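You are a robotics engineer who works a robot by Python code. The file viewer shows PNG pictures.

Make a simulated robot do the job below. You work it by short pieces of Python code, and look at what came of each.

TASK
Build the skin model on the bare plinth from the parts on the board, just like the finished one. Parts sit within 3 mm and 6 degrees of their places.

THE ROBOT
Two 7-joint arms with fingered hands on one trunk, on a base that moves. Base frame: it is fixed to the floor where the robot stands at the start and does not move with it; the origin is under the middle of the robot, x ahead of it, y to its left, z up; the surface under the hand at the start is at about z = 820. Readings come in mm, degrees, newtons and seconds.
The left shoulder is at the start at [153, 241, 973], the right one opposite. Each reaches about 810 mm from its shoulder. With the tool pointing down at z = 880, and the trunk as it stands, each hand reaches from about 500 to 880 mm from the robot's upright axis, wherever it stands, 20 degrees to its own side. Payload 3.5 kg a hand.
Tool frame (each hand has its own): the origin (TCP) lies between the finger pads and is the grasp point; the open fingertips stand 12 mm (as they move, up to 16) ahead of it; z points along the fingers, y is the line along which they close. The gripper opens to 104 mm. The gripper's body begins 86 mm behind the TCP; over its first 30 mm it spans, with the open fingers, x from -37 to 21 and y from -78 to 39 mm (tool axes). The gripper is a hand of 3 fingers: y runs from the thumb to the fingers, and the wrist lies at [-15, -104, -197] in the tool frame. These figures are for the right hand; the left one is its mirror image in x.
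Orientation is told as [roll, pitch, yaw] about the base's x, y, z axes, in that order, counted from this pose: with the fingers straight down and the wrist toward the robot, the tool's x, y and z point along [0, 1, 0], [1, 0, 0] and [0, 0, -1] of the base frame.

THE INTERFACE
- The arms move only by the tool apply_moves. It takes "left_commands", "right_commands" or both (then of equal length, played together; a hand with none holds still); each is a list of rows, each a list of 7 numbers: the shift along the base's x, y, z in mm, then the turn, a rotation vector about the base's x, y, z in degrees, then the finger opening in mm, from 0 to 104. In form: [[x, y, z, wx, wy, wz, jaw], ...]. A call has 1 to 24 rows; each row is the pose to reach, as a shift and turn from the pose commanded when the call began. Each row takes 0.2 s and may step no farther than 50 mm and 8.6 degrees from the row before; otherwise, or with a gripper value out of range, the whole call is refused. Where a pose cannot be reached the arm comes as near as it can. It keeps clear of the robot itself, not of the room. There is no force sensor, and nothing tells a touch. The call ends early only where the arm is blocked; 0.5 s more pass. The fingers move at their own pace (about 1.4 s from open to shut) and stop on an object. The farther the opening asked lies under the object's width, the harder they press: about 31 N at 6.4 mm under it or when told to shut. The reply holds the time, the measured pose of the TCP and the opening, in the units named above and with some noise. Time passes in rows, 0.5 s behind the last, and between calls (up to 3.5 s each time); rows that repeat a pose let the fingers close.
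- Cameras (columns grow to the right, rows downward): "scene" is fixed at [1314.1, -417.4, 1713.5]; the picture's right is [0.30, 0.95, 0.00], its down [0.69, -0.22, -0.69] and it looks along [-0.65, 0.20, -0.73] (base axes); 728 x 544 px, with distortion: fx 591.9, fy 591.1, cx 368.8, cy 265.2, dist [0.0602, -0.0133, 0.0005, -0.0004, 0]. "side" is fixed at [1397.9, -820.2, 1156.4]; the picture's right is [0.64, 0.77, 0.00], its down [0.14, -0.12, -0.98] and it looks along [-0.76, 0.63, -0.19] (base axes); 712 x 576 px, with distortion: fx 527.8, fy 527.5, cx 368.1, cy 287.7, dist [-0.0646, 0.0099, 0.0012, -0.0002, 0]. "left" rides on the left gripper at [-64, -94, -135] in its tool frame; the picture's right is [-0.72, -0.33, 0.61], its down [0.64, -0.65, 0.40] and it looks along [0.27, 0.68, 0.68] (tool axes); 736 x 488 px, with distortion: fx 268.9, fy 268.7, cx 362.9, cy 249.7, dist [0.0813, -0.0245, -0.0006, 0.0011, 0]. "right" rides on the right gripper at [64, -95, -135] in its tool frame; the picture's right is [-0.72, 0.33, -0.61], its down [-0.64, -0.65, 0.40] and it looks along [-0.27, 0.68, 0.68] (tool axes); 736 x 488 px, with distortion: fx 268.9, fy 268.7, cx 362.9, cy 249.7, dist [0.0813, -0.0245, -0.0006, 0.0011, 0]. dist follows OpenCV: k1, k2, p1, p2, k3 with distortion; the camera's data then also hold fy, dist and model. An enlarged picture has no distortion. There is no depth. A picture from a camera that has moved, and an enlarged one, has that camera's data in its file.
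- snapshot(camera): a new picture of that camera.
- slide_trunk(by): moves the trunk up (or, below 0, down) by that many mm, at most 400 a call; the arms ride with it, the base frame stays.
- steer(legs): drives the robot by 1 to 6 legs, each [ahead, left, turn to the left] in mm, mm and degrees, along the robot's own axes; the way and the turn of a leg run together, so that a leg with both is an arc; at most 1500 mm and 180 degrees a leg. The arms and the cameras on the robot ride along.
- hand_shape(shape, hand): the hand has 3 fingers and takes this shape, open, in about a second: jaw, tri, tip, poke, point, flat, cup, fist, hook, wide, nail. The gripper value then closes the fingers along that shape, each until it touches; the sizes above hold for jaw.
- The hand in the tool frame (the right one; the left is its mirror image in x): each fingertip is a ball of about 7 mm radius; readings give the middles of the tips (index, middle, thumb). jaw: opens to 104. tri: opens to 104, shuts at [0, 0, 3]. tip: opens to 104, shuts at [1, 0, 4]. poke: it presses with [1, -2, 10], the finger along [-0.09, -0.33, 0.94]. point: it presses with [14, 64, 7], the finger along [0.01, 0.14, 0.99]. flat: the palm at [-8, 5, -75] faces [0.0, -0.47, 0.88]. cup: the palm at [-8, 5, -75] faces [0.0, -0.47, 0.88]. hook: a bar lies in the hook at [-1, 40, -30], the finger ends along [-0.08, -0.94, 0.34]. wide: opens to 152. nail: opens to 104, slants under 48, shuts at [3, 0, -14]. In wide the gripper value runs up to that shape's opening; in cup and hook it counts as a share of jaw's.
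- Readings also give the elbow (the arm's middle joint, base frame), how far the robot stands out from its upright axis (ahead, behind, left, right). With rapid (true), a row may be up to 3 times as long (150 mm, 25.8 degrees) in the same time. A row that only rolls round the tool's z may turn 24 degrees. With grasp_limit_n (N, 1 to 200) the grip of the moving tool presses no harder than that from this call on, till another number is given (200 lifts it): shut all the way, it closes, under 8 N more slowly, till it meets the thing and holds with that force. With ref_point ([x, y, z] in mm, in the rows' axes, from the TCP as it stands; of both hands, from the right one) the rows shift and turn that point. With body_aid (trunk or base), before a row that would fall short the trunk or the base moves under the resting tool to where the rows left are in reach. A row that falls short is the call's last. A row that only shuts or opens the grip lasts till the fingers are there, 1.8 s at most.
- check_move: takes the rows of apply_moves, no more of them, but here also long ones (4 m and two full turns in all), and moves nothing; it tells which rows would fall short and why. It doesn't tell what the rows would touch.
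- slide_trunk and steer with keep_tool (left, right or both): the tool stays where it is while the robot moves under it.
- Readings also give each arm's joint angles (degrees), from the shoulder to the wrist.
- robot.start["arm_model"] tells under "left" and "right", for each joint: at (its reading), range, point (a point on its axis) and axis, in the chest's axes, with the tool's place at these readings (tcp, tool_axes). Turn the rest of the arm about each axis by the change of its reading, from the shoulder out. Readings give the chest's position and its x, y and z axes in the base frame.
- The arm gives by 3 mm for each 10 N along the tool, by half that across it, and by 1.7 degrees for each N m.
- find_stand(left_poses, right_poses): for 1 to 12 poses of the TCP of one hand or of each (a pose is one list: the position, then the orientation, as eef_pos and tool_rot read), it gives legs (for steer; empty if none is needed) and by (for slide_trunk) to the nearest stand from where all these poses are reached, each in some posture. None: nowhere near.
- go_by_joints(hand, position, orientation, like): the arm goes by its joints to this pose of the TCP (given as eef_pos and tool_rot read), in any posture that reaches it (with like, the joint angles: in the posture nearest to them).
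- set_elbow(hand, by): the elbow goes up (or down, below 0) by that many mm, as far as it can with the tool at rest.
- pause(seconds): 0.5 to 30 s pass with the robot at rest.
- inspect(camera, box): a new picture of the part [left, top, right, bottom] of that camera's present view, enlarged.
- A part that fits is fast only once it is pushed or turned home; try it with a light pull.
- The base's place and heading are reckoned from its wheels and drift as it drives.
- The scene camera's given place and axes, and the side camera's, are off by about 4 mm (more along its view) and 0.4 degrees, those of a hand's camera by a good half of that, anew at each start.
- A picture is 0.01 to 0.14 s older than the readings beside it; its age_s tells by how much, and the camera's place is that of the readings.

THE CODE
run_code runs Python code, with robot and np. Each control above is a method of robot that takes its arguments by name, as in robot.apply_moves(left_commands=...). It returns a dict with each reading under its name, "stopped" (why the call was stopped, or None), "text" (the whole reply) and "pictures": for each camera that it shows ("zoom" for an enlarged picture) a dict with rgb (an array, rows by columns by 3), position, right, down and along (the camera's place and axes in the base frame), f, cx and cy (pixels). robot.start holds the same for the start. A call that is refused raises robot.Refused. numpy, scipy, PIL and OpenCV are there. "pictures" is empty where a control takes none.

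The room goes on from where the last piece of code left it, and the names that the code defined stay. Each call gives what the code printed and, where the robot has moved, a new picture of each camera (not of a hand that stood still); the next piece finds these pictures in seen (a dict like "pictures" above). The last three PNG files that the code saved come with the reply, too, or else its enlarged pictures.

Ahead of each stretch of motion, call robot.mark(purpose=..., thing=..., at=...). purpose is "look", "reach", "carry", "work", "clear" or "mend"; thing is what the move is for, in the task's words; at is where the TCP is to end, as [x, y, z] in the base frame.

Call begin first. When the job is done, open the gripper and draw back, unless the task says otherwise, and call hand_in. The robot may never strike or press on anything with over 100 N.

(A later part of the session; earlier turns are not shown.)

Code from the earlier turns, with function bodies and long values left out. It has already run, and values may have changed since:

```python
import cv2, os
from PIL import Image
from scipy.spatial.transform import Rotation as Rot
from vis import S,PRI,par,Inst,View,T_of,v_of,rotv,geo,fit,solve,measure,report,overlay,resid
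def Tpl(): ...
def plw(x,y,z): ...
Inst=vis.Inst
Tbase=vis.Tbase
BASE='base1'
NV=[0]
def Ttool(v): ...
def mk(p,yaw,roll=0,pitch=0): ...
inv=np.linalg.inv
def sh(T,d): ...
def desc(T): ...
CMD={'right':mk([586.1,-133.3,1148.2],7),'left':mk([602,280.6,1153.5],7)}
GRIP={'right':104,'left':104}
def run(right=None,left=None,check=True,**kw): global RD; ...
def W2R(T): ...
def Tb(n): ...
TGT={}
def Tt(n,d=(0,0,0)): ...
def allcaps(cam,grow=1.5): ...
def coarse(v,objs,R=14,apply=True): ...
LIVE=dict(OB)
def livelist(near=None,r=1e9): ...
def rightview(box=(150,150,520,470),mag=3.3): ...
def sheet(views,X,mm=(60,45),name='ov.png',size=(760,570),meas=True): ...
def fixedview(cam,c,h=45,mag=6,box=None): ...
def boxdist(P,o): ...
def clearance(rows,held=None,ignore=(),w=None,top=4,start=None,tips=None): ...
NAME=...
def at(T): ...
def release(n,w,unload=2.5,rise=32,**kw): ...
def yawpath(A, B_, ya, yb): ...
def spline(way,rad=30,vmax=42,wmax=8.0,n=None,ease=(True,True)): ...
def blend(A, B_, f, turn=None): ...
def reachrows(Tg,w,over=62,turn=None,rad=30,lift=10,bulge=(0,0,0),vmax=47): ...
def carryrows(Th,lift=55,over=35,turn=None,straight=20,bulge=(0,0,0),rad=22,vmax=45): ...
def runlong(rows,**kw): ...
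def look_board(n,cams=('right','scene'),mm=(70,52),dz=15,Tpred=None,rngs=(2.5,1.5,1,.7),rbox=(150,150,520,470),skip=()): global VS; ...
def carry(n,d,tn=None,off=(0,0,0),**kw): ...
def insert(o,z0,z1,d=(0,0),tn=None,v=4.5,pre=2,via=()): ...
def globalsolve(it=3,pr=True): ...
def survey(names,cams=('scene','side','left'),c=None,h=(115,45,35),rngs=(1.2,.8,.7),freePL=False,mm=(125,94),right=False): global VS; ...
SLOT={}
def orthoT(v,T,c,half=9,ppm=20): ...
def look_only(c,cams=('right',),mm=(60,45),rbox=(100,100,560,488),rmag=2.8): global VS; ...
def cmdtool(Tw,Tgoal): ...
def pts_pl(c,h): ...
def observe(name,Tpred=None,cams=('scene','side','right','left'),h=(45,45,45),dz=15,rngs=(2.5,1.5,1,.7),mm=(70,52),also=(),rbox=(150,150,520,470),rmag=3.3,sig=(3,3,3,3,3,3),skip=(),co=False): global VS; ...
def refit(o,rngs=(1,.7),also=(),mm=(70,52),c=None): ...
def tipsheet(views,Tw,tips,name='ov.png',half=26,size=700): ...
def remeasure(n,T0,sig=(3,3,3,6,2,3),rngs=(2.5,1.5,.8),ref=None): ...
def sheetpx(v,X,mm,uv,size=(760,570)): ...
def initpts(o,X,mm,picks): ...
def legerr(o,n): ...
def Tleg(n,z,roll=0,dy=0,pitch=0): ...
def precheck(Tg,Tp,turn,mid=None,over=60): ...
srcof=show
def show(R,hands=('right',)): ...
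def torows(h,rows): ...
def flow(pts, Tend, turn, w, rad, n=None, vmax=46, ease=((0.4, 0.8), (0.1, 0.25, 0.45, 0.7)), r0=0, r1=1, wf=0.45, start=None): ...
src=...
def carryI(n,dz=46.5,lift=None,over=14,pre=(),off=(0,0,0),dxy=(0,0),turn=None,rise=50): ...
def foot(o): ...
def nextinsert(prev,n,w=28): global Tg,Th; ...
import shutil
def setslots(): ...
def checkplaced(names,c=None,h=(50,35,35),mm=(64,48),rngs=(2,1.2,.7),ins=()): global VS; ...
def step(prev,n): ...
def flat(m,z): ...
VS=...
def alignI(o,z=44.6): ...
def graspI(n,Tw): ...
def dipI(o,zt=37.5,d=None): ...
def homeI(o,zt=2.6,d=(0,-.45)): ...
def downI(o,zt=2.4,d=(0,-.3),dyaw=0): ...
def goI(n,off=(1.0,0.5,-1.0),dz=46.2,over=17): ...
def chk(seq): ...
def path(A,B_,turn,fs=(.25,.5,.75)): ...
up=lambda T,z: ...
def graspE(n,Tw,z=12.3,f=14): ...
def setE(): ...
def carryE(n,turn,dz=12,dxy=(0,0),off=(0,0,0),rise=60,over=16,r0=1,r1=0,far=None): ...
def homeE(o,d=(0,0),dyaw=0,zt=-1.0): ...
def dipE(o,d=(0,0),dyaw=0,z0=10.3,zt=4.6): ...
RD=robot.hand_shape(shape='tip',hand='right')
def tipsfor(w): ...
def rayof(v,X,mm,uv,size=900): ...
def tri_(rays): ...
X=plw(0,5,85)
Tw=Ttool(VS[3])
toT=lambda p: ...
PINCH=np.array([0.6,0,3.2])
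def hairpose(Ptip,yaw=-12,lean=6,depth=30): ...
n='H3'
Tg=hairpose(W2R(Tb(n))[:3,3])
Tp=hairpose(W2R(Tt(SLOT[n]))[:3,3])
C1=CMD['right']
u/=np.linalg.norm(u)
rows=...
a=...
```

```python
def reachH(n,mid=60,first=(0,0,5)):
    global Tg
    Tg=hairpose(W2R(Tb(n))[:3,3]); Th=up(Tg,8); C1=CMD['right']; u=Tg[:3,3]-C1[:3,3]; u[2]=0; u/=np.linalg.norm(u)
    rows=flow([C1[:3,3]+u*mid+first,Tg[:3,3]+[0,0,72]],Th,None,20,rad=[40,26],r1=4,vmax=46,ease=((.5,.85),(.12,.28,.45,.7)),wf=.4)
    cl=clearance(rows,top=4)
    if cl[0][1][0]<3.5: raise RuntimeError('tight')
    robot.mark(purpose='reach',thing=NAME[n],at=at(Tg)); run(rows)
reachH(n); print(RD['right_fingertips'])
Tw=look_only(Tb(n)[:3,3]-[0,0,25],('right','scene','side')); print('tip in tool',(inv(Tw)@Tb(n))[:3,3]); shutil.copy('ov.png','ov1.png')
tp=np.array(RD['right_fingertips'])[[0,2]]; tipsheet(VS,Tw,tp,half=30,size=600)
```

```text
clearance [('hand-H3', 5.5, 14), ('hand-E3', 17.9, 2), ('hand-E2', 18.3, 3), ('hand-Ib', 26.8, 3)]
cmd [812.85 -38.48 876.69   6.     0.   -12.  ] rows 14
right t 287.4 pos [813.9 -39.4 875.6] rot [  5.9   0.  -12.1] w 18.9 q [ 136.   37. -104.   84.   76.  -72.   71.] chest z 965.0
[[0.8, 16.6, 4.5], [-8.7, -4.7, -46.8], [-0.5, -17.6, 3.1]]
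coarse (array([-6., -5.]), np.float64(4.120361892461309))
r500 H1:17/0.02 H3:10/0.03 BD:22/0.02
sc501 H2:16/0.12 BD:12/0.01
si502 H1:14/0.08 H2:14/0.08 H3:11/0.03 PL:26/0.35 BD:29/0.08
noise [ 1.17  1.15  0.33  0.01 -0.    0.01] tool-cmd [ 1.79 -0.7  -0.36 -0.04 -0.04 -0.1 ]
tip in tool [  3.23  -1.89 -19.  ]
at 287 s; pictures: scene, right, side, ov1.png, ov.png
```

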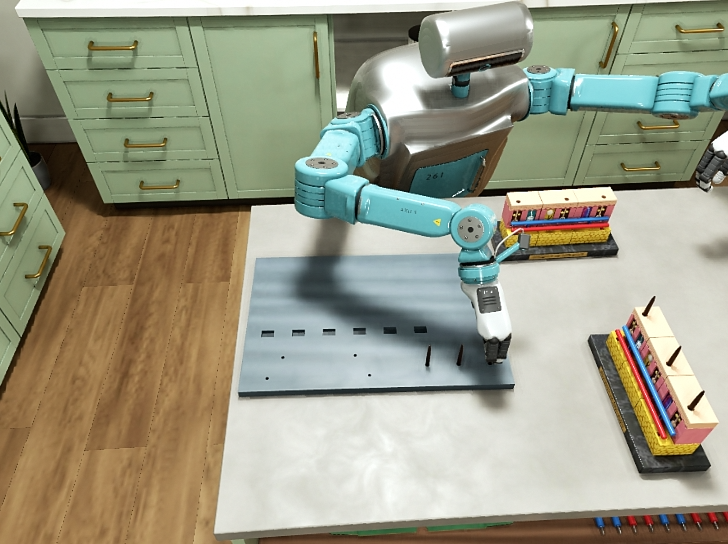

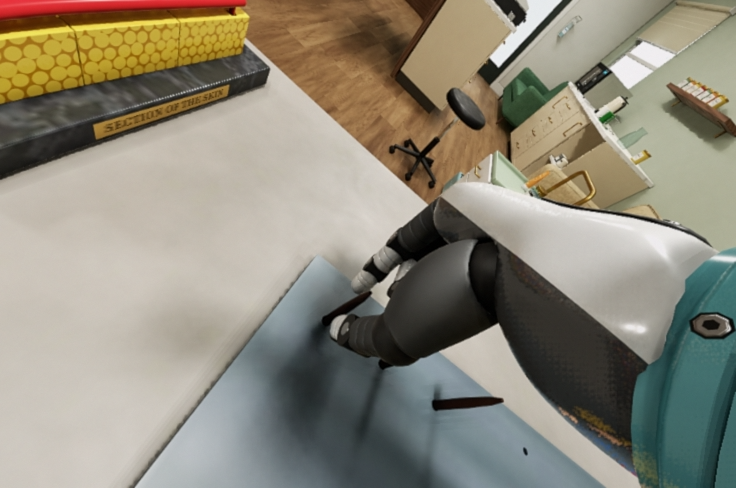

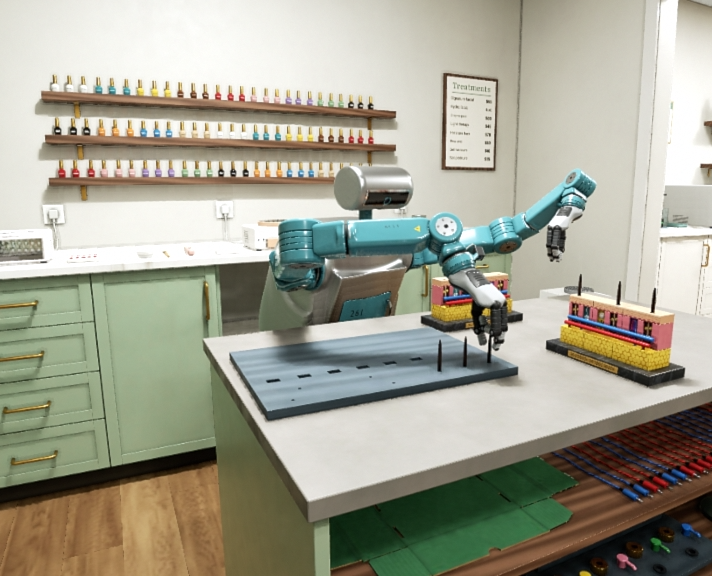

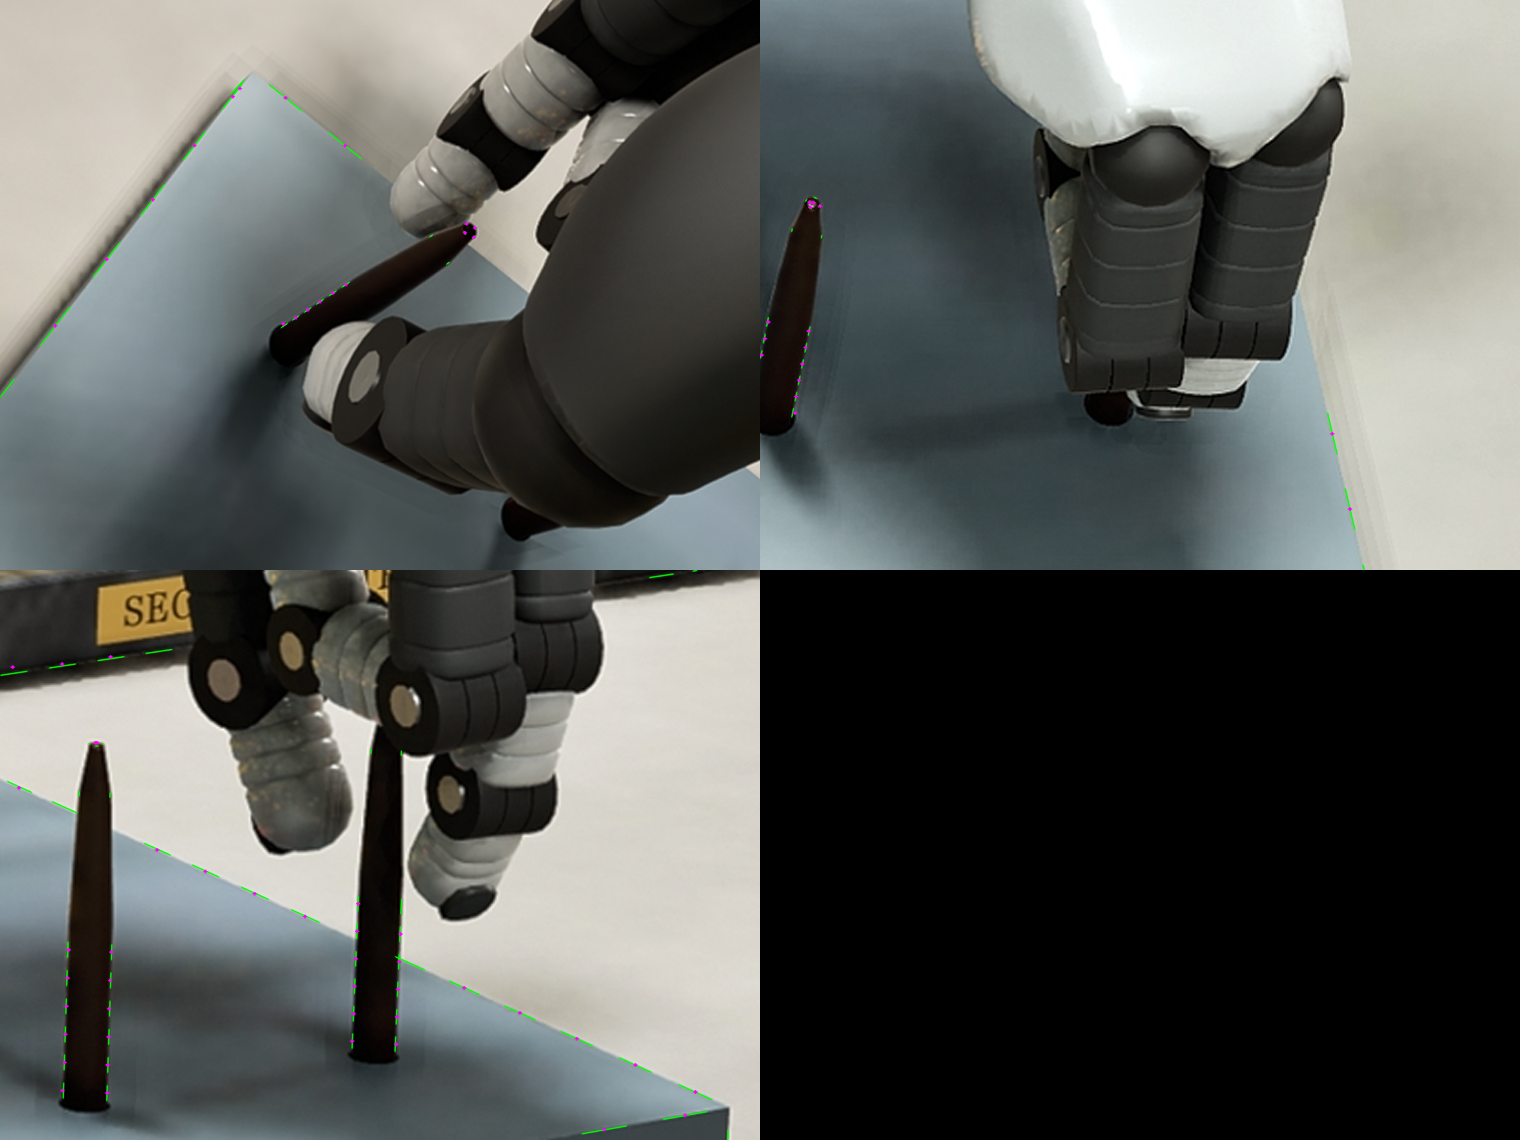

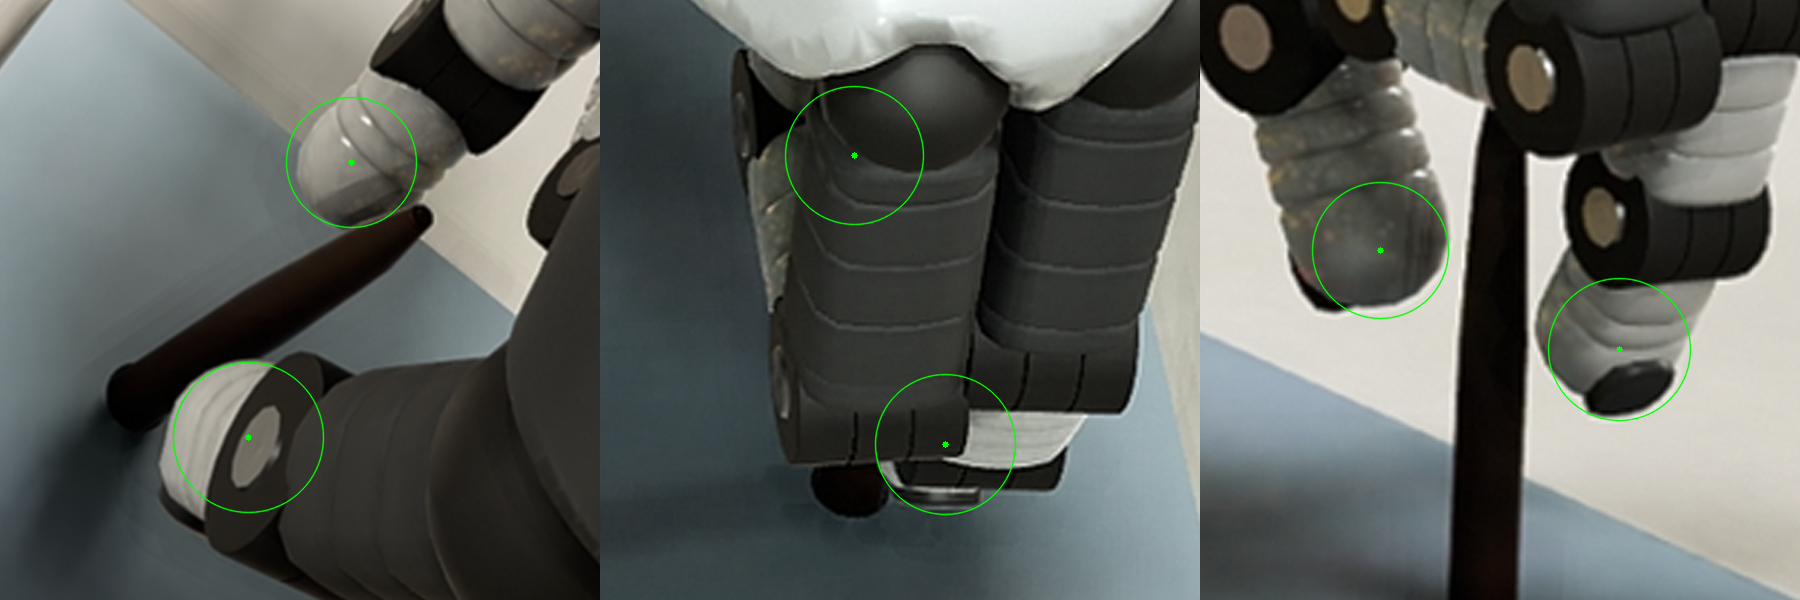

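```python
PINCH=np.array([0.3,-0.5,3.2])
def graspH(n,Tw,f=5):
    Tgoal=Tbase(BASE)@hairpose(W2R(Tb(n))[:3,3]); e=Tw[:3,3]-Tgoal[:3,3]; e[2]=0
    Tgo=cmdtool(Tw,sh(Tgoal,np.clip(.3*e,-.5,.5))); C=CMD['right']; w=GRIP['right']
    run([(blend(C,Tgo,.45),w),(blend(C,Tgo,.85),w),(Tgo,w),(Tgo,0)],grasp_limit_n=f); print(RD['right_fingertips'])
def lookH(n,Tpred,cams=('right','scene','side'),rngs=(2.5,1.5,.8),zsig=1.0):
    global VS
    NV[0]+=1;k='h:%d'%NV[0]; par(k,v_of(Tpred),[3,3,zsig,4,4,.01]); o=Inst(n,'H',k); o.k=k; LIVE[n]=o; c=Tpred[:3,3]-[0,0,30]; VS=[]
    for cam in cams:
        if cam=='right':
            v=rightview(); v.insts=livelist(c,260); coarse(v,[x for x in v.insts if x is not o],R=10)
        else: v=fixedview(cam,c,h=50)
        VS.append(v)
    sd=fit(VS,[k]+[v.loc[1] for v in VS],rngs); report(VS); Tw=Ttool(VS[0]); H=inv(Tw)@o.T(); a=H[:3,2]; p=H[:3,3]+a*(3.2-H[2,3])/a[2]
    print('hair moved',v_of(inv(Tb(n))@o.T()),'sd',sd[k]); print('tip in tool',H[:3,3],'at pinch',p,'tool-cmd',desc(W2R(Tw))-desc(CMD['right']))
    sheet(VS,c,(56,42)); return o,Tw
graspH(n,Tw)
o,Tw=lookH(n,Tb(n))
```

```text
cmd [811.97 -37.86 869.08   6.04   0.04 -11.9 ] rows 4
right t 289.3 pos [812.9 -37.5 869.5] rot [  6.   -0.1 -12.1] w 0.0 q [ 136.   38. -104.   86.   75.  -72.   72.] chest z 965.0
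[[1.0, 5.1, 3.9], [-9.1, -3.5, -49.2], [0.6, -11.8, 2.8]]
r504 H1:17/0.03 BD:17/0.02
sc505 H2:16/0.08 BD:12/0.01
si506 H1:14/0.07 H2:14/0.08 H3:9/0.02 PL:30/0.32 BD:29/0.06
hair moved [-3.22 -2.98 -0.03  1.99 -3.5   0.  ] sd [1.83 2.31 1.   3.08 2.39 0.01]
tip in tool [  0.64  -3.27 -26.36] at pinch [-1.05 -1.83  3.2 ] tool-cmd [ 1.56 -1.31  0.19 -0.01 -0.2  -0.24]
at 289 s; pictures: scene, right, side, ov.png
```

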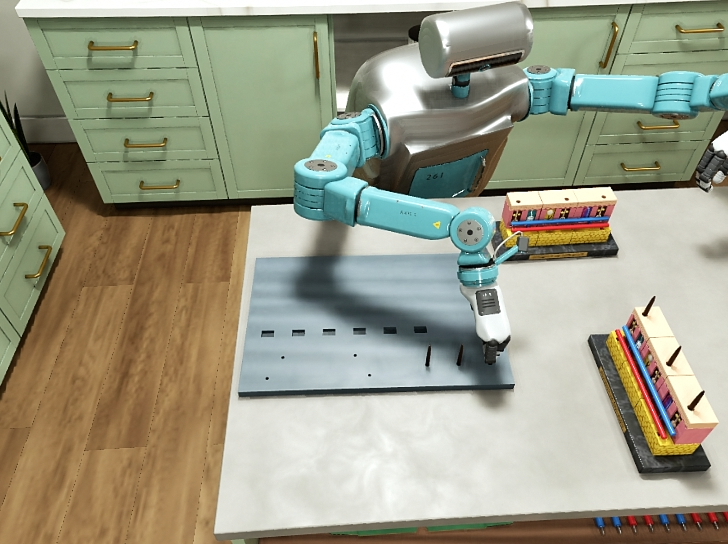

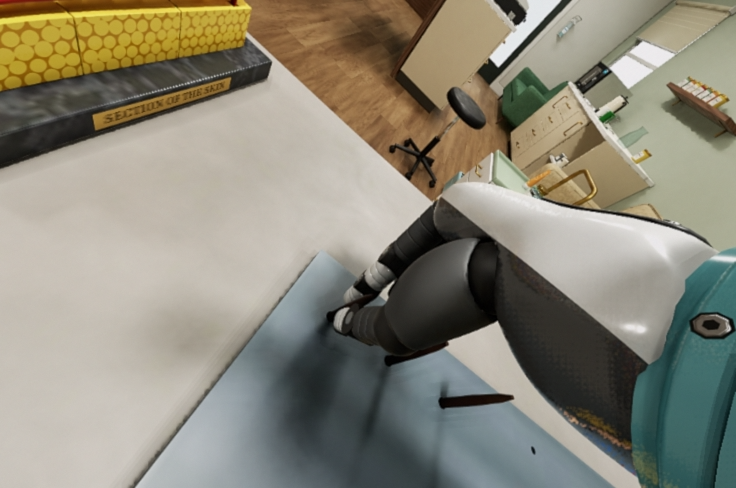

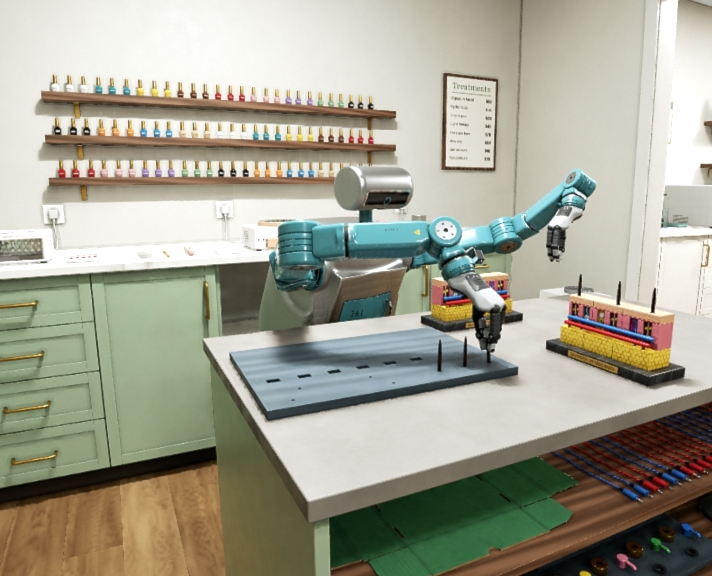

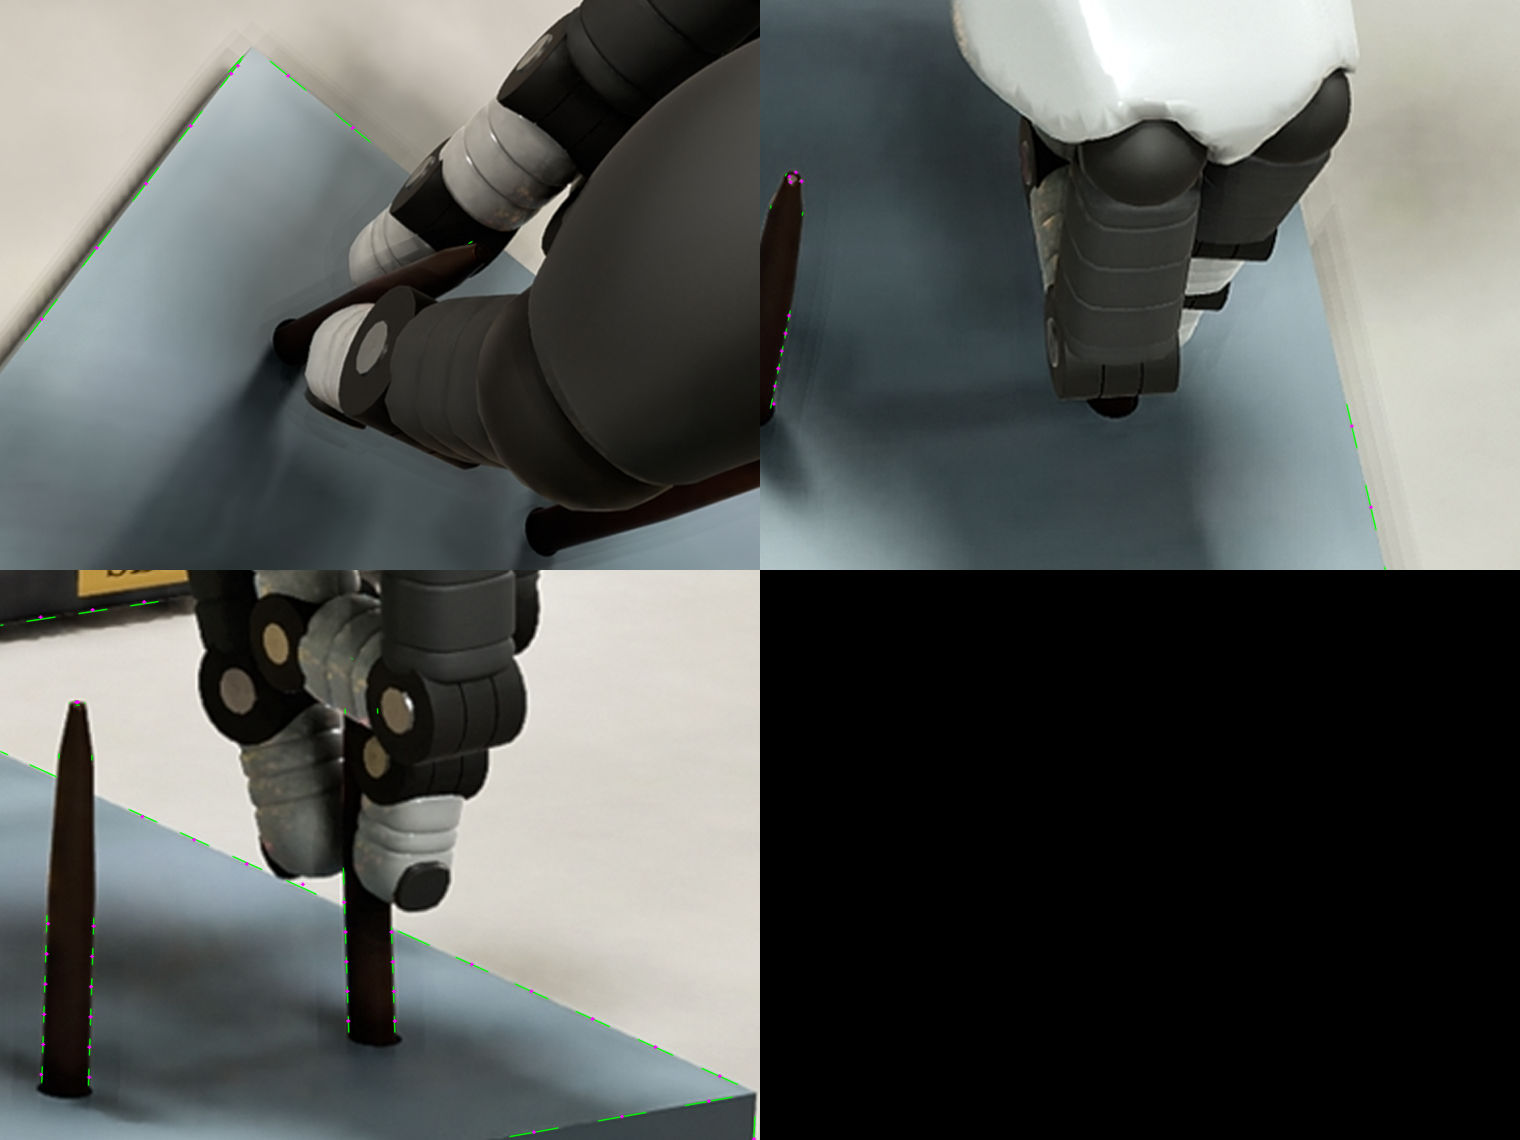

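```python
for f in ['hairpose','reachH','graspH','lookH','observe','look_only','carryI','cmdfor','cmdtool','moved','release','at','run','Ttool','err']:
    try:
        print('#',f); print(srcof(globals()[f]))
    except Exception as e: print(f,e)
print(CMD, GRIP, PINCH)
```

```text
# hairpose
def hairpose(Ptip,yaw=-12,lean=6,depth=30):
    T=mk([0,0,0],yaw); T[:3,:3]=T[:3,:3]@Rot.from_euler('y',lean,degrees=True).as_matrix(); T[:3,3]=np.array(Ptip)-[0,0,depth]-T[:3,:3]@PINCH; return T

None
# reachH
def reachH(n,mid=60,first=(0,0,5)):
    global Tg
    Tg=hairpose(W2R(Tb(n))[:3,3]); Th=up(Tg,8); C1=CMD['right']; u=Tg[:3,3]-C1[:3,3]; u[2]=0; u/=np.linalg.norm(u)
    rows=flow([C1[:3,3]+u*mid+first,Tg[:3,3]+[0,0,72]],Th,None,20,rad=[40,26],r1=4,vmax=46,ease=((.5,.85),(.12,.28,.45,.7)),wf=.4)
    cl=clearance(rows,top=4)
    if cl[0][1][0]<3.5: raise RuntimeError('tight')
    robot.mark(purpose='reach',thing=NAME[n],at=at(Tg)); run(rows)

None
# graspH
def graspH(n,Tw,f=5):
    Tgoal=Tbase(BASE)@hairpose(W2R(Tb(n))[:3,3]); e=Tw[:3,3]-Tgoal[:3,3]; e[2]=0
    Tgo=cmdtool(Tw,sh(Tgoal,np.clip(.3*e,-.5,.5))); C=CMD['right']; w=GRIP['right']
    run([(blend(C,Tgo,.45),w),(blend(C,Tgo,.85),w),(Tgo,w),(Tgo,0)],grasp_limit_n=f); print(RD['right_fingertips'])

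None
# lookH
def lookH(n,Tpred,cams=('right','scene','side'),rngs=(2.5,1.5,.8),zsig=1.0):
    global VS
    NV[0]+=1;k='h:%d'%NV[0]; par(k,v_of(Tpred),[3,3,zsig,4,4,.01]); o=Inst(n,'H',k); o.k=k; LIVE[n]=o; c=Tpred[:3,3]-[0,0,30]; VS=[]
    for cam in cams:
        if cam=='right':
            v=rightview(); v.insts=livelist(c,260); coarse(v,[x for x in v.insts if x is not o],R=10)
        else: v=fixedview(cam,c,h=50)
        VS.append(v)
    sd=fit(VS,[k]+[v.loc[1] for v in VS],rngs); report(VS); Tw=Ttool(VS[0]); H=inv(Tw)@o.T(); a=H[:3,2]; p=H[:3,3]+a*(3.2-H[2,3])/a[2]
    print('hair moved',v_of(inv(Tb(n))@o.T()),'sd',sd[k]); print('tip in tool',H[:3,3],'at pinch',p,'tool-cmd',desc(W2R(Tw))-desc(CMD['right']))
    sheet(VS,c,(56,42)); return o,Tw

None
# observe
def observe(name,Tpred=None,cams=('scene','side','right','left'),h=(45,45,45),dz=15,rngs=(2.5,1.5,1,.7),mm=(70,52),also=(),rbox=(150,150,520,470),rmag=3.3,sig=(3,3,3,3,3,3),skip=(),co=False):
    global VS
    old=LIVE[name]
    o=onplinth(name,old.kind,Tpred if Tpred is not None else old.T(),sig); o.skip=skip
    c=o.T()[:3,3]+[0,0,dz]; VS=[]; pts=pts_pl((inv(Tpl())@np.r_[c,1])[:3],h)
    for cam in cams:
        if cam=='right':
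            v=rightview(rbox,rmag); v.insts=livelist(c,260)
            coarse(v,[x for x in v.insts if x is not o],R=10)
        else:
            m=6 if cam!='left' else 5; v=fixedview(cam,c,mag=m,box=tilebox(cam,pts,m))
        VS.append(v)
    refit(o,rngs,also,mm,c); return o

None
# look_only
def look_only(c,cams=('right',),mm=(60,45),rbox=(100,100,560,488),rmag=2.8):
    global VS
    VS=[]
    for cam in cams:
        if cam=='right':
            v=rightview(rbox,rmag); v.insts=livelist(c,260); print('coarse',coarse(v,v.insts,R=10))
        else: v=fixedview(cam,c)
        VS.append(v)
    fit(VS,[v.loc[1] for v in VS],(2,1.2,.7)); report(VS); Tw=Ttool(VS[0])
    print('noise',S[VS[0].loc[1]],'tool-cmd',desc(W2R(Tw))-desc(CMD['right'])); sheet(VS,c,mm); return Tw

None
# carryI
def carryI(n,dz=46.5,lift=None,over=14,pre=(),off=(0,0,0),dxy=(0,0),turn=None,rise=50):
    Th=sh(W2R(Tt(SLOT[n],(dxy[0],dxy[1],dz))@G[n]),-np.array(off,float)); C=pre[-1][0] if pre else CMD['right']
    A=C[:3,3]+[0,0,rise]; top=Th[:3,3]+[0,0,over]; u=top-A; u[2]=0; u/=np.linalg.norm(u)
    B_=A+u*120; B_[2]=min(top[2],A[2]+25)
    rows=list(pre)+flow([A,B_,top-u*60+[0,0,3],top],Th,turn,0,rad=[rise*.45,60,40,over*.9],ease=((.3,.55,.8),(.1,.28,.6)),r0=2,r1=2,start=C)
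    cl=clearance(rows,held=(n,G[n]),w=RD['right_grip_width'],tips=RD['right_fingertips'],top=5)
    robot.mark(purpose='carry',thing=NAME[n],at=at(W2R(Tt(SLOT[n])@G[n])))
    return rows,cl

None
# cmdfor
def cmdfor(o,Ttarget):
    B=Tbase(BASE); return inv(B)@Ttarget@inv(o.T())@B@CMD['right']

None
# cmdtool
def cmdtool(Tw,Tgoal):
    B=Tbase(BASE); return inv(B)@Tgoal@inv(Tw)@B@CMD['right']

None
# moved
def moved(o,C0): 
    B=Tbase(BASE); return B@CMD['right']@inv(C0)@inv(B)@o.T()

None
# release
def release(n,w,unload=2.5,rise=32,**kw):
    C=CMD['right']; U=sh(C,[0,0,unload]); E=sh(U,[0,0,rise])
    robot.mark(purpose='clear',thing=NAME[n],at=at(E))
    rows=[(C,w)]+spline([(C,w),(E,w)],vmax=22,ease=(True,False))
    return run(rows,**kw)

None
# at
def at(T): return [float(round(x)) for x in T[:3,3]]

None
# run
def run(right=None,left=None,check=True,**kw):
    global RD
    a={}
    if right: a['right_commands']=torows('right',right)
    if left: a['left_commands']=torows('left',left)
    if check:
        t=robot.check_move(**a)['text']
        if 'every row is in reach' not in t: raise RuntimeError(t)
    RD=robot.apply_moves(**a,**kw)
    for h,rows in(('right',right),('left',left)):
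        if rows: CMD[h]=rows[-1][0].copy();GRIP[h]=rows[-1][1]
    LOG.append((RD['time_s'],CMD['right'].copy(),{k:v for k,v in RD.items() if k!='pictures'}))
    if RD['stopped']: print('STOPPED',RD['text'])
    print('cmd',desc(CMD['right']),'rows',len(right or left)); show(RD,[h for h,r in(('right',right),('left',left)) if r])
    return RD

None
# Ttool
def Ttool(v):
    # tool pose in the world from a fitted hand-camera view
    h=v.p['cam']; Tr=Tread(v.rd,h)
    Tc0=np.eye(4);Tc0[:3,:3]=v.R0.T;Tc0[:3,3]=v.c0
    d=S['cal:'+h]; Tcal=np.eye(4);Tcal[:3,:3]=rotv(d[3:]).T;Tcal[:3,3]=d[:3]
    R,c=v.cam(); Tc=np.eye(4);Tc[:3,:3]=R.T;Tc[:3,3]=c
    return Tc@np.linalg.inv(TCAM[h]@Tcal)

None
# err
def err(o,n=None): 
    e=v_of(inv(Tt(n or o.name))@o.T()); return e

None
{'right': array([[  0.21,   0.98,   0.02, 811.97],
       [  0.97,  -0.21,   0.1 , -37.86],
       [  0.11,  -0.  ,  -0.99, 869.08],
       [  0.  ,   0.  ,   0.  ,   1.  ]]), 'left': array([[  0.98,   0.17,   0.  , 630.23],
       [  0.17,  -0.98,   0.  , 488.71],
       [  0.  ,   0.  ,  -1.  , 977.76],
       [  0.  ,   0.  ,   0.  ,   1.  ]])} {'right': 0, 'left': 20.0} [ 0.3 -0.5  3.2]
at 289 s; pictures: none, as the robot has not moved
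```

```python
for f in ['rightview','fixedview','livelist','sheet','refit','onplinth','tipsheet','clearance','flow','spline','fit','report','tri_','rayof']:
    try:
        print('#',f); srcof(globals()[f])
    except Exception as e: print(f,e)
i=src.find("'H'"); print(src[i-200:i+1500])
```

```text
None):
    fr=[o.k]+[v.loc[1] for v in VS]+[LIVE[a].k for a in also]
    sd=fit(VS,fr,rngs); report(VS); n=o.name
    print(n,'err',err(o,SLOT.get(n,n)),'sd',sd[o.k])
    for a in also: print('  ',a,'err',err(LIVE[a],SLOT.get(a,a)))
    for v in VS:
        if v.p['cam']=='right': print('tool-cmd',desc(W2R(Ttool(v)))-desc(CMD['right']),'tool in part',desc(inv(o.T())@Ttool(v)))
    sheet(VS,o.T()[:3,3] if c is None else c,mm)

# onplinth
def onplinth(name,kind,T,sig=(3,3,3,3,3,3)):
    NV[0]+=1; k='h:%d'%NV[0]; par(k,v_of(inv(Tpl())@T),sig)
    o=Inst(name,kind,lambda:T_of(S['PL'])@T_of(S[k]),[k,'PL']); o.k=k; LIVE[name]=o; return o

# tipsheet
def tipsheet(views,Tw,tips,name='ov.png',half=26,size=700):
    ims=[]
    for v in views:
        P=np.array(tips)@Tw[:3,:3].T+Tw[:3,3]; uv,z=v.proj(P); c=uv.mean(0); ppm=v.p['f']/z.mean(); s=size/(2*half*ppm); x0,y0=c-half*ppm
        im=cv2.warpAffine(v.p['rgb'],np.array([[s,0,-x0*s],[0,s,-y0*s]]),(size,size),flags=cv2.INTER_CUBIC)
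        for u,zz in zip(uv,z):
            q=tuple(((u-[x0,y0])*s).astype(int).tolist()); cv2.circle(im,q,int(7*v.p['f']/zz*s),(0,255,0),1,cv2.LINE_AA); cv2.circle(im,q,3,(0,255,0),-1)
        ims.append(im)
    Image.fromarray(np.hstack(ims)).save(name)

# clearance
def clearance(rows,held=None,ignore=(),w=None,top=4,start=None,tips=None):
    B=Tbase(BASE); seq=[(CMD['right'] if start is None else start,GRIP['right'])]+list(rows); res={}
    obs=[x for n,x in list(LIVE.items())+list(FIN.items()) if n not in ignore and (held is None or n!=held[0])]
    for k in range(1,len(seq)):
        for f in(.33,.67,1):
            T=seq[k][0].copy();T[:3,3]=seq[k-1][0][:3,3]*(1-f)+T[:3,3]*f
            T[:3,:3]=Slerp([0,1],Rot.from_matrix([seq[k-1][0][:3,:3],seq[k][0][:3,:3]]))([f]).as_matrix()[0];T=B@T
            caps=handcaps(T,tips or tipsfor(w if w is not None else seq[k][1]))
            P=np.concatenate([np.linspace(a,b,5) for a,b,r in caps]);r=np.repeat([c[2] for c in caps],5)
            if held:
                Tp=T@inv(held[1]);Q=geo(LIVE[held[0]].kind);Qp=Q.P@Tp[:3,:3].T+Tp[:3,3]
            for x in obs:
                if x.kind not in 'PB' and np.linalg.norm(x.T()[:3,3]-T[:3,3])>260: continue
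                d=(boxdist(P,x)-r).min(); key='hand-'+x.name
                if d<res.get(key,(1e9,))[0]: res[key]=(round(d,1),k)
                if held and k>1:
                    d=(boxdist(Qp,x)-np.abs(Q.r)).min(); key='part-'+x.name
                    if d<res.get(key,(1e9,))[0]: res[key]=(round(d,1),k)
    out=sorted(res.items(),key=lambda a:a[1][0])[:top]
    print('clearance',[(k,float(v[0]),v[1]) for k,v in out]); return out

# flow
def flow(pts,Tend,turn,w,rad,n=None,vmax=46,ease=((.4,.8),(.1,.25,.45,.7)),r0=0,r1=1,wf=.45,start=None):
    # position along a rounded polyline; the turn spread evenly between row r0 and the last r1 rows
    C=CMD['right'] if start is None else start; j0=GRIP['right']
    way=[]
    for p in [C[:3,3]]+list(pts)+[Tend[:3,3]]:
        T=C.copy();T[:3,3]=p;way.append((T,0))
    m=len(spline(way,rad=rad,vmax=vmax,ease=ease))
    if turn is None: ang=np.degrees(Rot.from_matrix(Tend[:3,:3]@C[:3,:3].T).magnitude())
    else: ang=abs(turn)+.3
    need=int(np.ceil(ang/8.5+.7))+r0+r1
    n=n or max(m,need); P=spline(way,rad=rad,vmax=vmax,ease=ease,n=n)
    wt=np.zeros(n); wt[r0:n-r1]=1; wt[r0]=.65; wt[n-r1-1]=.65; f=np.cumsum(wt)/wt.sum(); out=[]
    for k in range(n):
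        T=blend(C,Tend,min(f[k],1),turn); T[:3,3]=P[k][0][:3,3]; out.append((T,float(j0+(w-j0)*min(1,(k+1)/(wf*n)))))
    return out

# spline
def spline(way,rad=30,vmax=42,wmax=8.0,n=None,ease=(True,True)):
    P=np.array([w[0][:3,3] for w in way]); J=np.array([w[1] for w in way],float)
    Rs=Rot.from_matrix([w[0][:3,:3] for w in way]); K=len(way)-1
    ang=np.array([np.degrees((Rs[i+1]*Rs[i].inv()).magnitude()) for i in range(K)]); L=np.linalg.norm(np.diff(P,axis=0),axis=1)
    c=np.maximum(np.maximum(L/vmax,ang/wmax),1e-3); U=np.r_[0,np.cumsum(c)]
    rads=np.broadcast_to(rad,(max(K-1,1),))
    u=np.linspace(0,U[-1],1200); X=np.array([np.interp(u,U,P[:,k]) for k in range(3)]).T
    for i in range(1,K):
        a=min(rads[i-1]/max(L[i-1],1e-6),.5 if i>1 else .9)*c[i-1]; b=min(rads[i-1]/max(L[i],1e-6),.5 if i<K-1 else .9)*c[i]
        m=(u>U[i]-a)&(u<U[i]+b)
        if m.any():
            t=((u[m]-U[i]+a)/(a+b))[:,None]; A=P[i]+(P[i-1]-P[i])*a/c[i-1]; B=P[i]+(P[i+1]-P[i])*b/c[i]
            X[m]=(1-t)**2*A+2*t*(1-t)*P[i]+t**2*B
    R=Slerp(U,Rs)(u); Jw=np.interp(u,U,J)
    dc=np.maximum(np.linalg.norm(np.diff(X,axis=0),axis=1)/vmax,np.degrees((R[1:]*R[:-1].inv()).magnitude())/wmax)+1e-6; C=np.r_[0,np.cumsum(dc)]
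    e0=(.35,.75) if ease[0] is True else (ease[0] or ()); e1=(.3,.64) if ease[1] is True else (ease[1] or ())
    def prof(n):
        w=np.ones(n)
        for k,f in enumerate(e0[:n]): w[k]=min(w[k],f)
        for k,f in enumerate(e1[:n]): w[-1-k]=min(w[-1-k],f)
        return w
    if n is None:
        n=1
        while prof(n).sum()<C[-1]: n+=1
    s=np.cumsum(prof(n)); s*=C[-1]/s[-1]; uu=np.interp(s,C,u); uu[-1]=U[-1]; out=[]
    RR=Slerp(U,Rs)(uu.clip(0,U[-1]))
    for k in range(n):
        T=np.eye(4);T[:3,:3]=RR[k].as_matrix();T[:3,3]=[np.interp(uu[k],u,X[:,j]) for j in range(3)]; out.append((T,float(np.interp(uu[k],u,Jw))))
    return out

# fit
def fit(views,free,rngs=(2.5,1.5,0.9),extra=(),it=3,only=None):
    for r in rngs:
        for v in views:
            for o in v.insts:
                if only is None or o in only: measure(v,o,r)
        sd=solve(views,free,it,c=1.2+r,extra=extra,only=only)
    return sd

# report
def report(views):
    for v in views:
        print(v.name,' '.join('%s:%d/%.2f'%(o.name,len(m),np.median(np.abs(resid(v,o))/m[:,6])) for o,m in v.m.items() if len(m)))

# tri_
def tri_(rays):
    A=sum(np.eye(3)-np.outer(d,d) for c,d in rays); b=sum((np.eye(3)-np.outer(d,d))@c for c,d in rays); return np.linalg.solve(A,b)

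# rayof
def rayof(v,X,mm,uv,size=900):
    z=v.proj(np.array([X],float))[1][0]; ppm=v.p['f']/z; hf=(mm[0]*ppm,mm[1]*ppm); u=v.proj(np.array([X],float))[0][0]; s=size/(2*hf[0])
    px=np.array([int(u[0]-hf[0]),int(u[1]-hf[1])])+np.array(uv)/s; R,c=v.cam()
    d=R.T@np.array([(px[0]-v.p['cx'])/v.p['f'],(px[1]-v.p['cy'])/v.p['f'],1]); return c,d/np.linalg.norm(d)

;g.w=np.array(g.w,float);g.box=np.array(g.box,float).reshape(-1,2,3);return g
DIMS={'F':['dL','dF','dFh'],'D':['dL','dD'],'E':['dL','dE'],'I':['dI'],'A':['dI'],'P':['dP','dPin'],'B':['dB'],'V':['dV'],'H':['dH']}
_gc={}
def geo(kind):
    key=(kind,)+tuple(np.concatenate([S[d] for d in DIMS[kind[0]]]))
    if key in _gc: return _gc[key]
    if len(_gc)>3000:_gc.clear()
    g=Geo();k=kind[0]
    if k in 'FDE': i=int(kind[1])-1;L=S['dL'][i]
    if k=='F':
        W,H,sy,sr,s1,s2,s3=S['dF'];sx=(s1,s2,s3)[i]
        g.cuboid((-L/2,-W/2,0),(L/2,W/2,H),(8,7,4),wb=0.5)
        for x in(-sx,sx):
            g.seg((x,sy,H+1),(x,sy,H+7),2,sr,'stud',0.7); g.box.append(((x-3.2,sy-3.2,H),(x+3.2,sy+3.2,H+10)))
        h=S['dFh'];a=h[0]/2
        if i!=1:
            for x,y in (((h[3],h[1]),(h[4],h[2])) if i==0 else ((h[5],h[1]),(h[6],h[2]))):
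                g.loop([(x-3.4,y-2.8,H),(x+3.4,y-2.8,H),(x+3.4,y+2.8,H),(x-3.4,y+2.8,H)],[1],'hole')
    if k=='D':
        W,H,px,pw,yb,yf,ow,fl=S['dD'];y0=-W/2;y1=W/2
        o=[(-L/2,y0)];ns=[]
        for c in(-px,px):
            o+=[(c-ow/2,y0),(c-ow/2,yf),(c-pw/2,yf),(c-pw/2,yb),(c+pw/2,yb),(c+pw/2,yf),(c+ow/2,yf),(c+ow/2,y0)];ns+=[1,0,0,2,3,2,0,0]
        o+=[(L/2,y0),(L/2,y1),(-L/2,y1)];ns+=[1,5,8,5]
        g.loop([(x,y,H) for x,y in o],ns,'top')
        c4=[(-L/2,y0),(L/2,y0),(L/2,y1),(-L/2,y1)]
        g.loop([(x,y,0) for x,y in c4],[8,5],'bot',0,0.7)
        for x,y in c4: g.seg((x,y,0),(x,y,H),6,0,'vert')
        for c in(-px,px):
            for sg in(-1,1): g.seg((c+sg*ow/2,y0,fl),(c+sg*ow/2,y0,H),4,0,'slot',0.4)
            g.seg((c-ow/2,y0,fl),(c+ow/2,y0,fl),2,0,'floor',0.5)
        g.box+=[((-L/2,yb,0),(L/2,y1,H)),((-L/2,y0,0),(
at 289 s; pictures: none, as the robot has not moved
```

```python
for f in ['rightview','fixedview','livelist','sheet','handcaps','coarse']:
    try:
        print('#',f); srcof(globals()[f])
    except Exception as e: print(f,e)
i=src.find("if k=='H'"); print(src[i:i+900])
i=src.find("def measure"); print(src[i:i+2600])
p=robot.snapshot(camera='right')['pictures']['right']; Image.fromarray(p['rgb']).resize((1472,976),Image.BICUBIC).save('r.png')
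```

```text
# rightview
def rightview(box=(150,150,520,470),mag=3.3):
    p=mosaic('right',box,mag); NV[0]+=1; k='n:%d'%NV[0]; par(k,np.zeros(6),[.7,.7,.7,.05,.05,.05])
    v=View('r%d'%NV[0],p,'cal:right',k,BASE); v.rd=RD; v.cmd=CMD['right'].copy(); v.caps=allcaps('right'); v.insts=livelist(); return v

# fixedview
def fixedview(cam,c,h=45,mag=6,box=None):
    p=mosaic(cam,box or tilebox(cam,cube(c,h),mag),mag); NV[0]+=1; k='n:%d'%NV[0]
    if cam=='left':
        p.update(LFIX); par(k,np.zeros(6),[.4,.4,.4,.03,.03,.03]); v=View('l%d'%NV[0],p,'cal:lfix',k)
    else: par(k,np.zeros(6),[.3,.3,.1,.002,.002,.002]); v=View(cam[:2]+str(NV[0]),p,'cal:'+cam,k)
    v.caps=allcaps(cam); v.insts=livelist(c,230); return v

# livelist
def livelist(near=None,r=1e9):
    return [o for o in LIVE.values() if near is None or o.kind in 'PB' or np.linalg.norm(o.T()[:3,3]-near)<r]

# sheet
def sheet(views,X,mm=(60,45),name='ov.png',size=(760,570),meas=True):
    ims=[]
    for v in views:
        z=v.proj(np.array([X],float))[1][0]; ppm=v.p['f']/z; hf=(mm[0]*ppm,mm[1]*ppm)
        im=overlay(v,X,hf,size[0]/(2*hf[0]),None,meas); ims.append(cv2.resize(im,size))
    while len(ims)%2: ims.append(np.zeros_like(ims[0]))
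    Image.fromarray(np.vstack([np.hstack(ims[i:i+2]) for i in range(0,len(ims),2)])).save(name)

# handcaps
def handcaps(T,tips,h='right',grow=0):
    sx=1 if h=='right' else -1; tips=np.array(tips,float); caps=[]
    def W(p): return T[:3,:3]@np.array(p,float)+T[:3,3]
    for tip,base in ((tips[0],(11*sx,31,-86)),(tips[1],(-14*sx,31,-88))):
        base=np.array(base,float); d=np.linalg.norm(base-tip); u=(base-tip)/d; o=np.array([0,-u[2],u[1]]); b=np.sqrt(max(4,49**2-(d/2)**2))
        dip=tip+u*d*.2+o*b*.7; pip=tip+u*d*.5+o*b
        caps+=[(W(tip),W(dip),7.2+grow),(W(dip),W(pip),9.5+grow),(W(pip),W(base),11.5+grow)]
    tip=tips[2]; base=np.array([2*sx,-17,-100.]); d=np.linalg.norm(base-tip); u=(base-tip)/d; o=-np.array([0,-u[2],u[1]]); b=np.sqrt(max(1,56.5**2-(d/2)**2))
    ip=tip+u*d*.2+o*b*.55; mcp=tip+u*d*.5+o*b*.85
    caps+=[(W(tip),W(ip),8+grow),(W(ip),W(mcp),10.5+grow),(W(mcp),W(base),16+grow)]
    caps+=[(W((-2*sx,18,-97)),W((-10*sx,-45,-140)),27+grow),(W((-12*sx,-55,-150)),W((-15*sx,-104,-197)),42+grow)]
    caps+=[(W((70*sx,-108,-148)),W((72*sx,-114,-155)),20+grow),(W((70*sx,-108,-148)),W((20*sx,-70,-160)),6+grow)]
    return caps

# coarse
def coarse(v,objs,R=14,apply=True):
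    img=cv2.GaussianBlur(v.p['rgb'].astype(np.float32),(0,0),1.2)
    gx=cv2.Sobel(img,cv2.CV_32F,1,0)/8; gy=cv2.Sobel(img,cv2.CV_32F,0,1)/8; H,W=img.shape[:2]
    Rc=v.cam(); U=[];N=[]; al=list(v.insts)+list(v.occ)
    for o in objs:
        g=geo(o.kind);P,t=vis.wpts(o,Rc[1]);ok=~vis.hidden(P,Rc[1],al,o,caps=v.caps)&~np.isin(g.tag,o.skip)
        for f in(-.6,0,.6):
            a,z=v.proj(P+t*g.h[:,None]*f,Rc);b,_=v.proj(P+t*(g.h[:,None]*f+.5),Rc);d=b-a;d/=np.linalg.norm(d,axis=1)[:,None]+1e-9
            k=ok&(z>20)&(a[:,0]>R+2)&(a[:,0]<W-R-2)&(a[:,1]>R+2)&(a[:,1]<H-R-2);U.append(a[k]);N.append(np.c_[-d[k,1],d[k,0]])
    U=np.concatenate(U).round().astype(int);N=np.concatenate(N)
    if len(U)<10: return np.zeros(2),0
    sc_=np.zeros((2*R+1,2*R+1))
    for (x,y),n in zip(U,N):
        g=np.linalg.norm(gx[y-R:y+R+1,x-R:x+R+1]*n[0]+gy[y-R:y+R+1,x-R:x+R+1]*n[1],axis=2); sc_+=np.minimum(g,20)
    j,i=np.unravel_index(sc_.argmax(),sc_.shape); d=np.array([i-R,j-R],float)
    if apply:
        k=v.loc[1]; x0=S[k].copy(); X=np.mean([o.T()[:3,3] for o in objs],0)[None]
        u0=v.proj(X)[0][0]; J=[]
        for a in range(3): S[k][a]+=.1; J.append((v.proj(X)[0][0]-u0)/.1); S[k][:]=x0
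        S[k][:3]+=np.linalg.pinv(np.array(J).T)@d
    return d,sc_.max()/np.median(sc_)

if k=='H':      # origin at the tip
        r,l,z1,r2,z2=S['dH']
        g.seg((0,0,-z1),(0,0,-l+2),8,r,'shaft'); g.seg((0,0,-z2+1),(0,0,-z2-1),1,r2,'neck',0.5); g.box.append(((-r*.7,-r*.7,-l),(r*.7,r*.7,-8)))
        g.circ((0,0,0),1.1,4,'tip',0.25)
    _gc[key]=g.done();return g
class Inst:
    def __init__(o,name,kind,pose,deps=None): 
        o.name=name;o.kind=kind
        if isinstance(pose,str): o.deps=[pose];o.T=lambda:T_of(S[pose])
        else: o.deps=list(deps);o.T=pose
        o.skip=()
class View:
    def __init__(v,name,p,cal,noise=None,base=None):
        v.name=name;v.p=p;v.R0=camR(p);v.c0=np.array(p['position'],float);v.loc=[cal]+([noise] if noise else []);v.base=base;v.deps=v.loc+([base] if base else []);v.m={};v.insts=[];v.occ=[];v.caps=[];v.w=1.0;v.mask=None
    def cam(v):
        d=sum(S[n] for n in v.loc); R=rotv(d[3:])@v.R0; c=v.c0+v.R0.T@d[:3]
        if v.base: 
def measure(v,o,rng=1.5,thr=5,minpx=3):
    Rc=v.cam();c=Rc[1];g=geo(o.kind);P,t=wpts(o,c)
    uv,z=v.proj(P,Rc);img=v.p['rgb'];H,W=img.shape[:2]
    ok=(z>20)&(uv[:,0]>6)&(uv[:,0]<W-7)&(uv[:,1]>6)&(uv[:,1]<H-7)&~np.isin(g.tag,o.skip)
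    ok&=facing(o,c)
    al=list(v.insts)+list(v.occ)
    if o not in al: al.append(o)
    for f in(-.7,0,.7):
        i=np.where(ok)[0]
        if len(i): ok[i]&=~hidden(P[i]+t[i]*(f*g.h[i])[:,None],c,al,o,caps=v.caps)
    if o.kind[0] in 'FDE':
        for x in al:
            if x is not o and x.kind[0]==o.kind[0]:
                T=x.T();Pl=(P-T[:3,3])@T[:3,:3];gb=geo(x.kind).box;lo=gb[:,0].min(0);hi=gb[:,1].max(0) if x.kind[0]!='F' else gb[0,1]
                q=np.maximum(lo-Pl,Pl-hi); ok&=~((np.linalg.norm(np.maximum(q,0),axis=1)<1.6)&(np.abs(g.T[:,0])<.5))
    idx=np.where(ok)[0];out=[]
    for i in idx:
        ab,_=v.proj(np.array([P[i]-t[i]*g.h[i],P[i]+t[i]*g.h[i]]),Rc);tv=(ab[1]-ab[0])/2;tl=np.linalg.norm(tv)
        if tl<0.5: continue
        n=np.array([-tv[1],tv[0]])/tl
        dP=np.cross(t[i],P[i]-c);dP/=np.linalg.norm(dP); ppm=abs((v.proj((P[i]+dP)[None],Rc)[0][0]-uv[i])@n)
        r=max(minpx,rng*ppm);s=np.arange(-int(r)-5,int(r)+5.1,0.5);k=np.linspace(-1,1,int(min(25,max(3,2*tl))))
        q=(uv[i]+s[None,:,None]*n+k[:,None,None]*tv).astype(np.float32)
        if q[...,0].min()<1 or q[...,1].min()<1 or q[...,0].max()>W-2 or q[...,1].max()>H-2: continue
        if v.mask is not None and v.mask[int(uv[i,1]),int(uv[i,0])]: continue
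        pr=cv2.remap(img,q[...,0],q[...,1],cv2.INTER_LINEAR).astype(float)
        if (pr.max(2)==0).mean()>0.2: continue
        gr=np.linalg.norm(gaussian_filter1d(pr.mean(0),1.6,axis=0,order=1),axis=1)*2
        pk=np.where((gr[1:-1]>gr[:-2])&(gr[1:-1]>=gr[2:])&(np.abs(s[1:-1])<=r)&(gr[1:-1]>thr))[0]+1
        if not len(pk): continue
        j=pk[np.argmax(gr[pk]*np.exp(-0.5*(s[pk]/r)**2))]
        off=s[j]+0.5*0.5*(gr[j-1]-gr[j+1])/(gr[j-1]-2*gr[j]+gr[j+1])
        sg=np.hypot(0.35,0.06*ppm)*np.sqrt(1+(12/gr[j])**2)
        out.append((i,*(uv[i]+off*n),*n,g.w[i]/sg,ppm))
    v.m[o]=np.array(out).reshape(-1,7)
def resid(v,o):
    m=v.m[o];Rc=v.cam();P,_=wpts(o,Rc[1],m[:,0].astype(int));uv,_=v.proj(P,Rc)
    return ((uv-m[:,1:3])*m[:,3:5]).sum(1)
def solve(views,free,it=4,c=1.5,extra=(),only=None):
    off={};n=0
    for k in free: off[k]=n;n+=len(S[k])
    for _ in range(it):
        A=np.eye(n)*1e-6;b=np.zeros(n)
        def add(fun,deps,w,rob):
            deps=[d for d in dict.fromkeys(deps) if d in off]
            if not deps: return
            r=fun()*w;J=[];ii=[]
at 289 s; pictures: r.png
```

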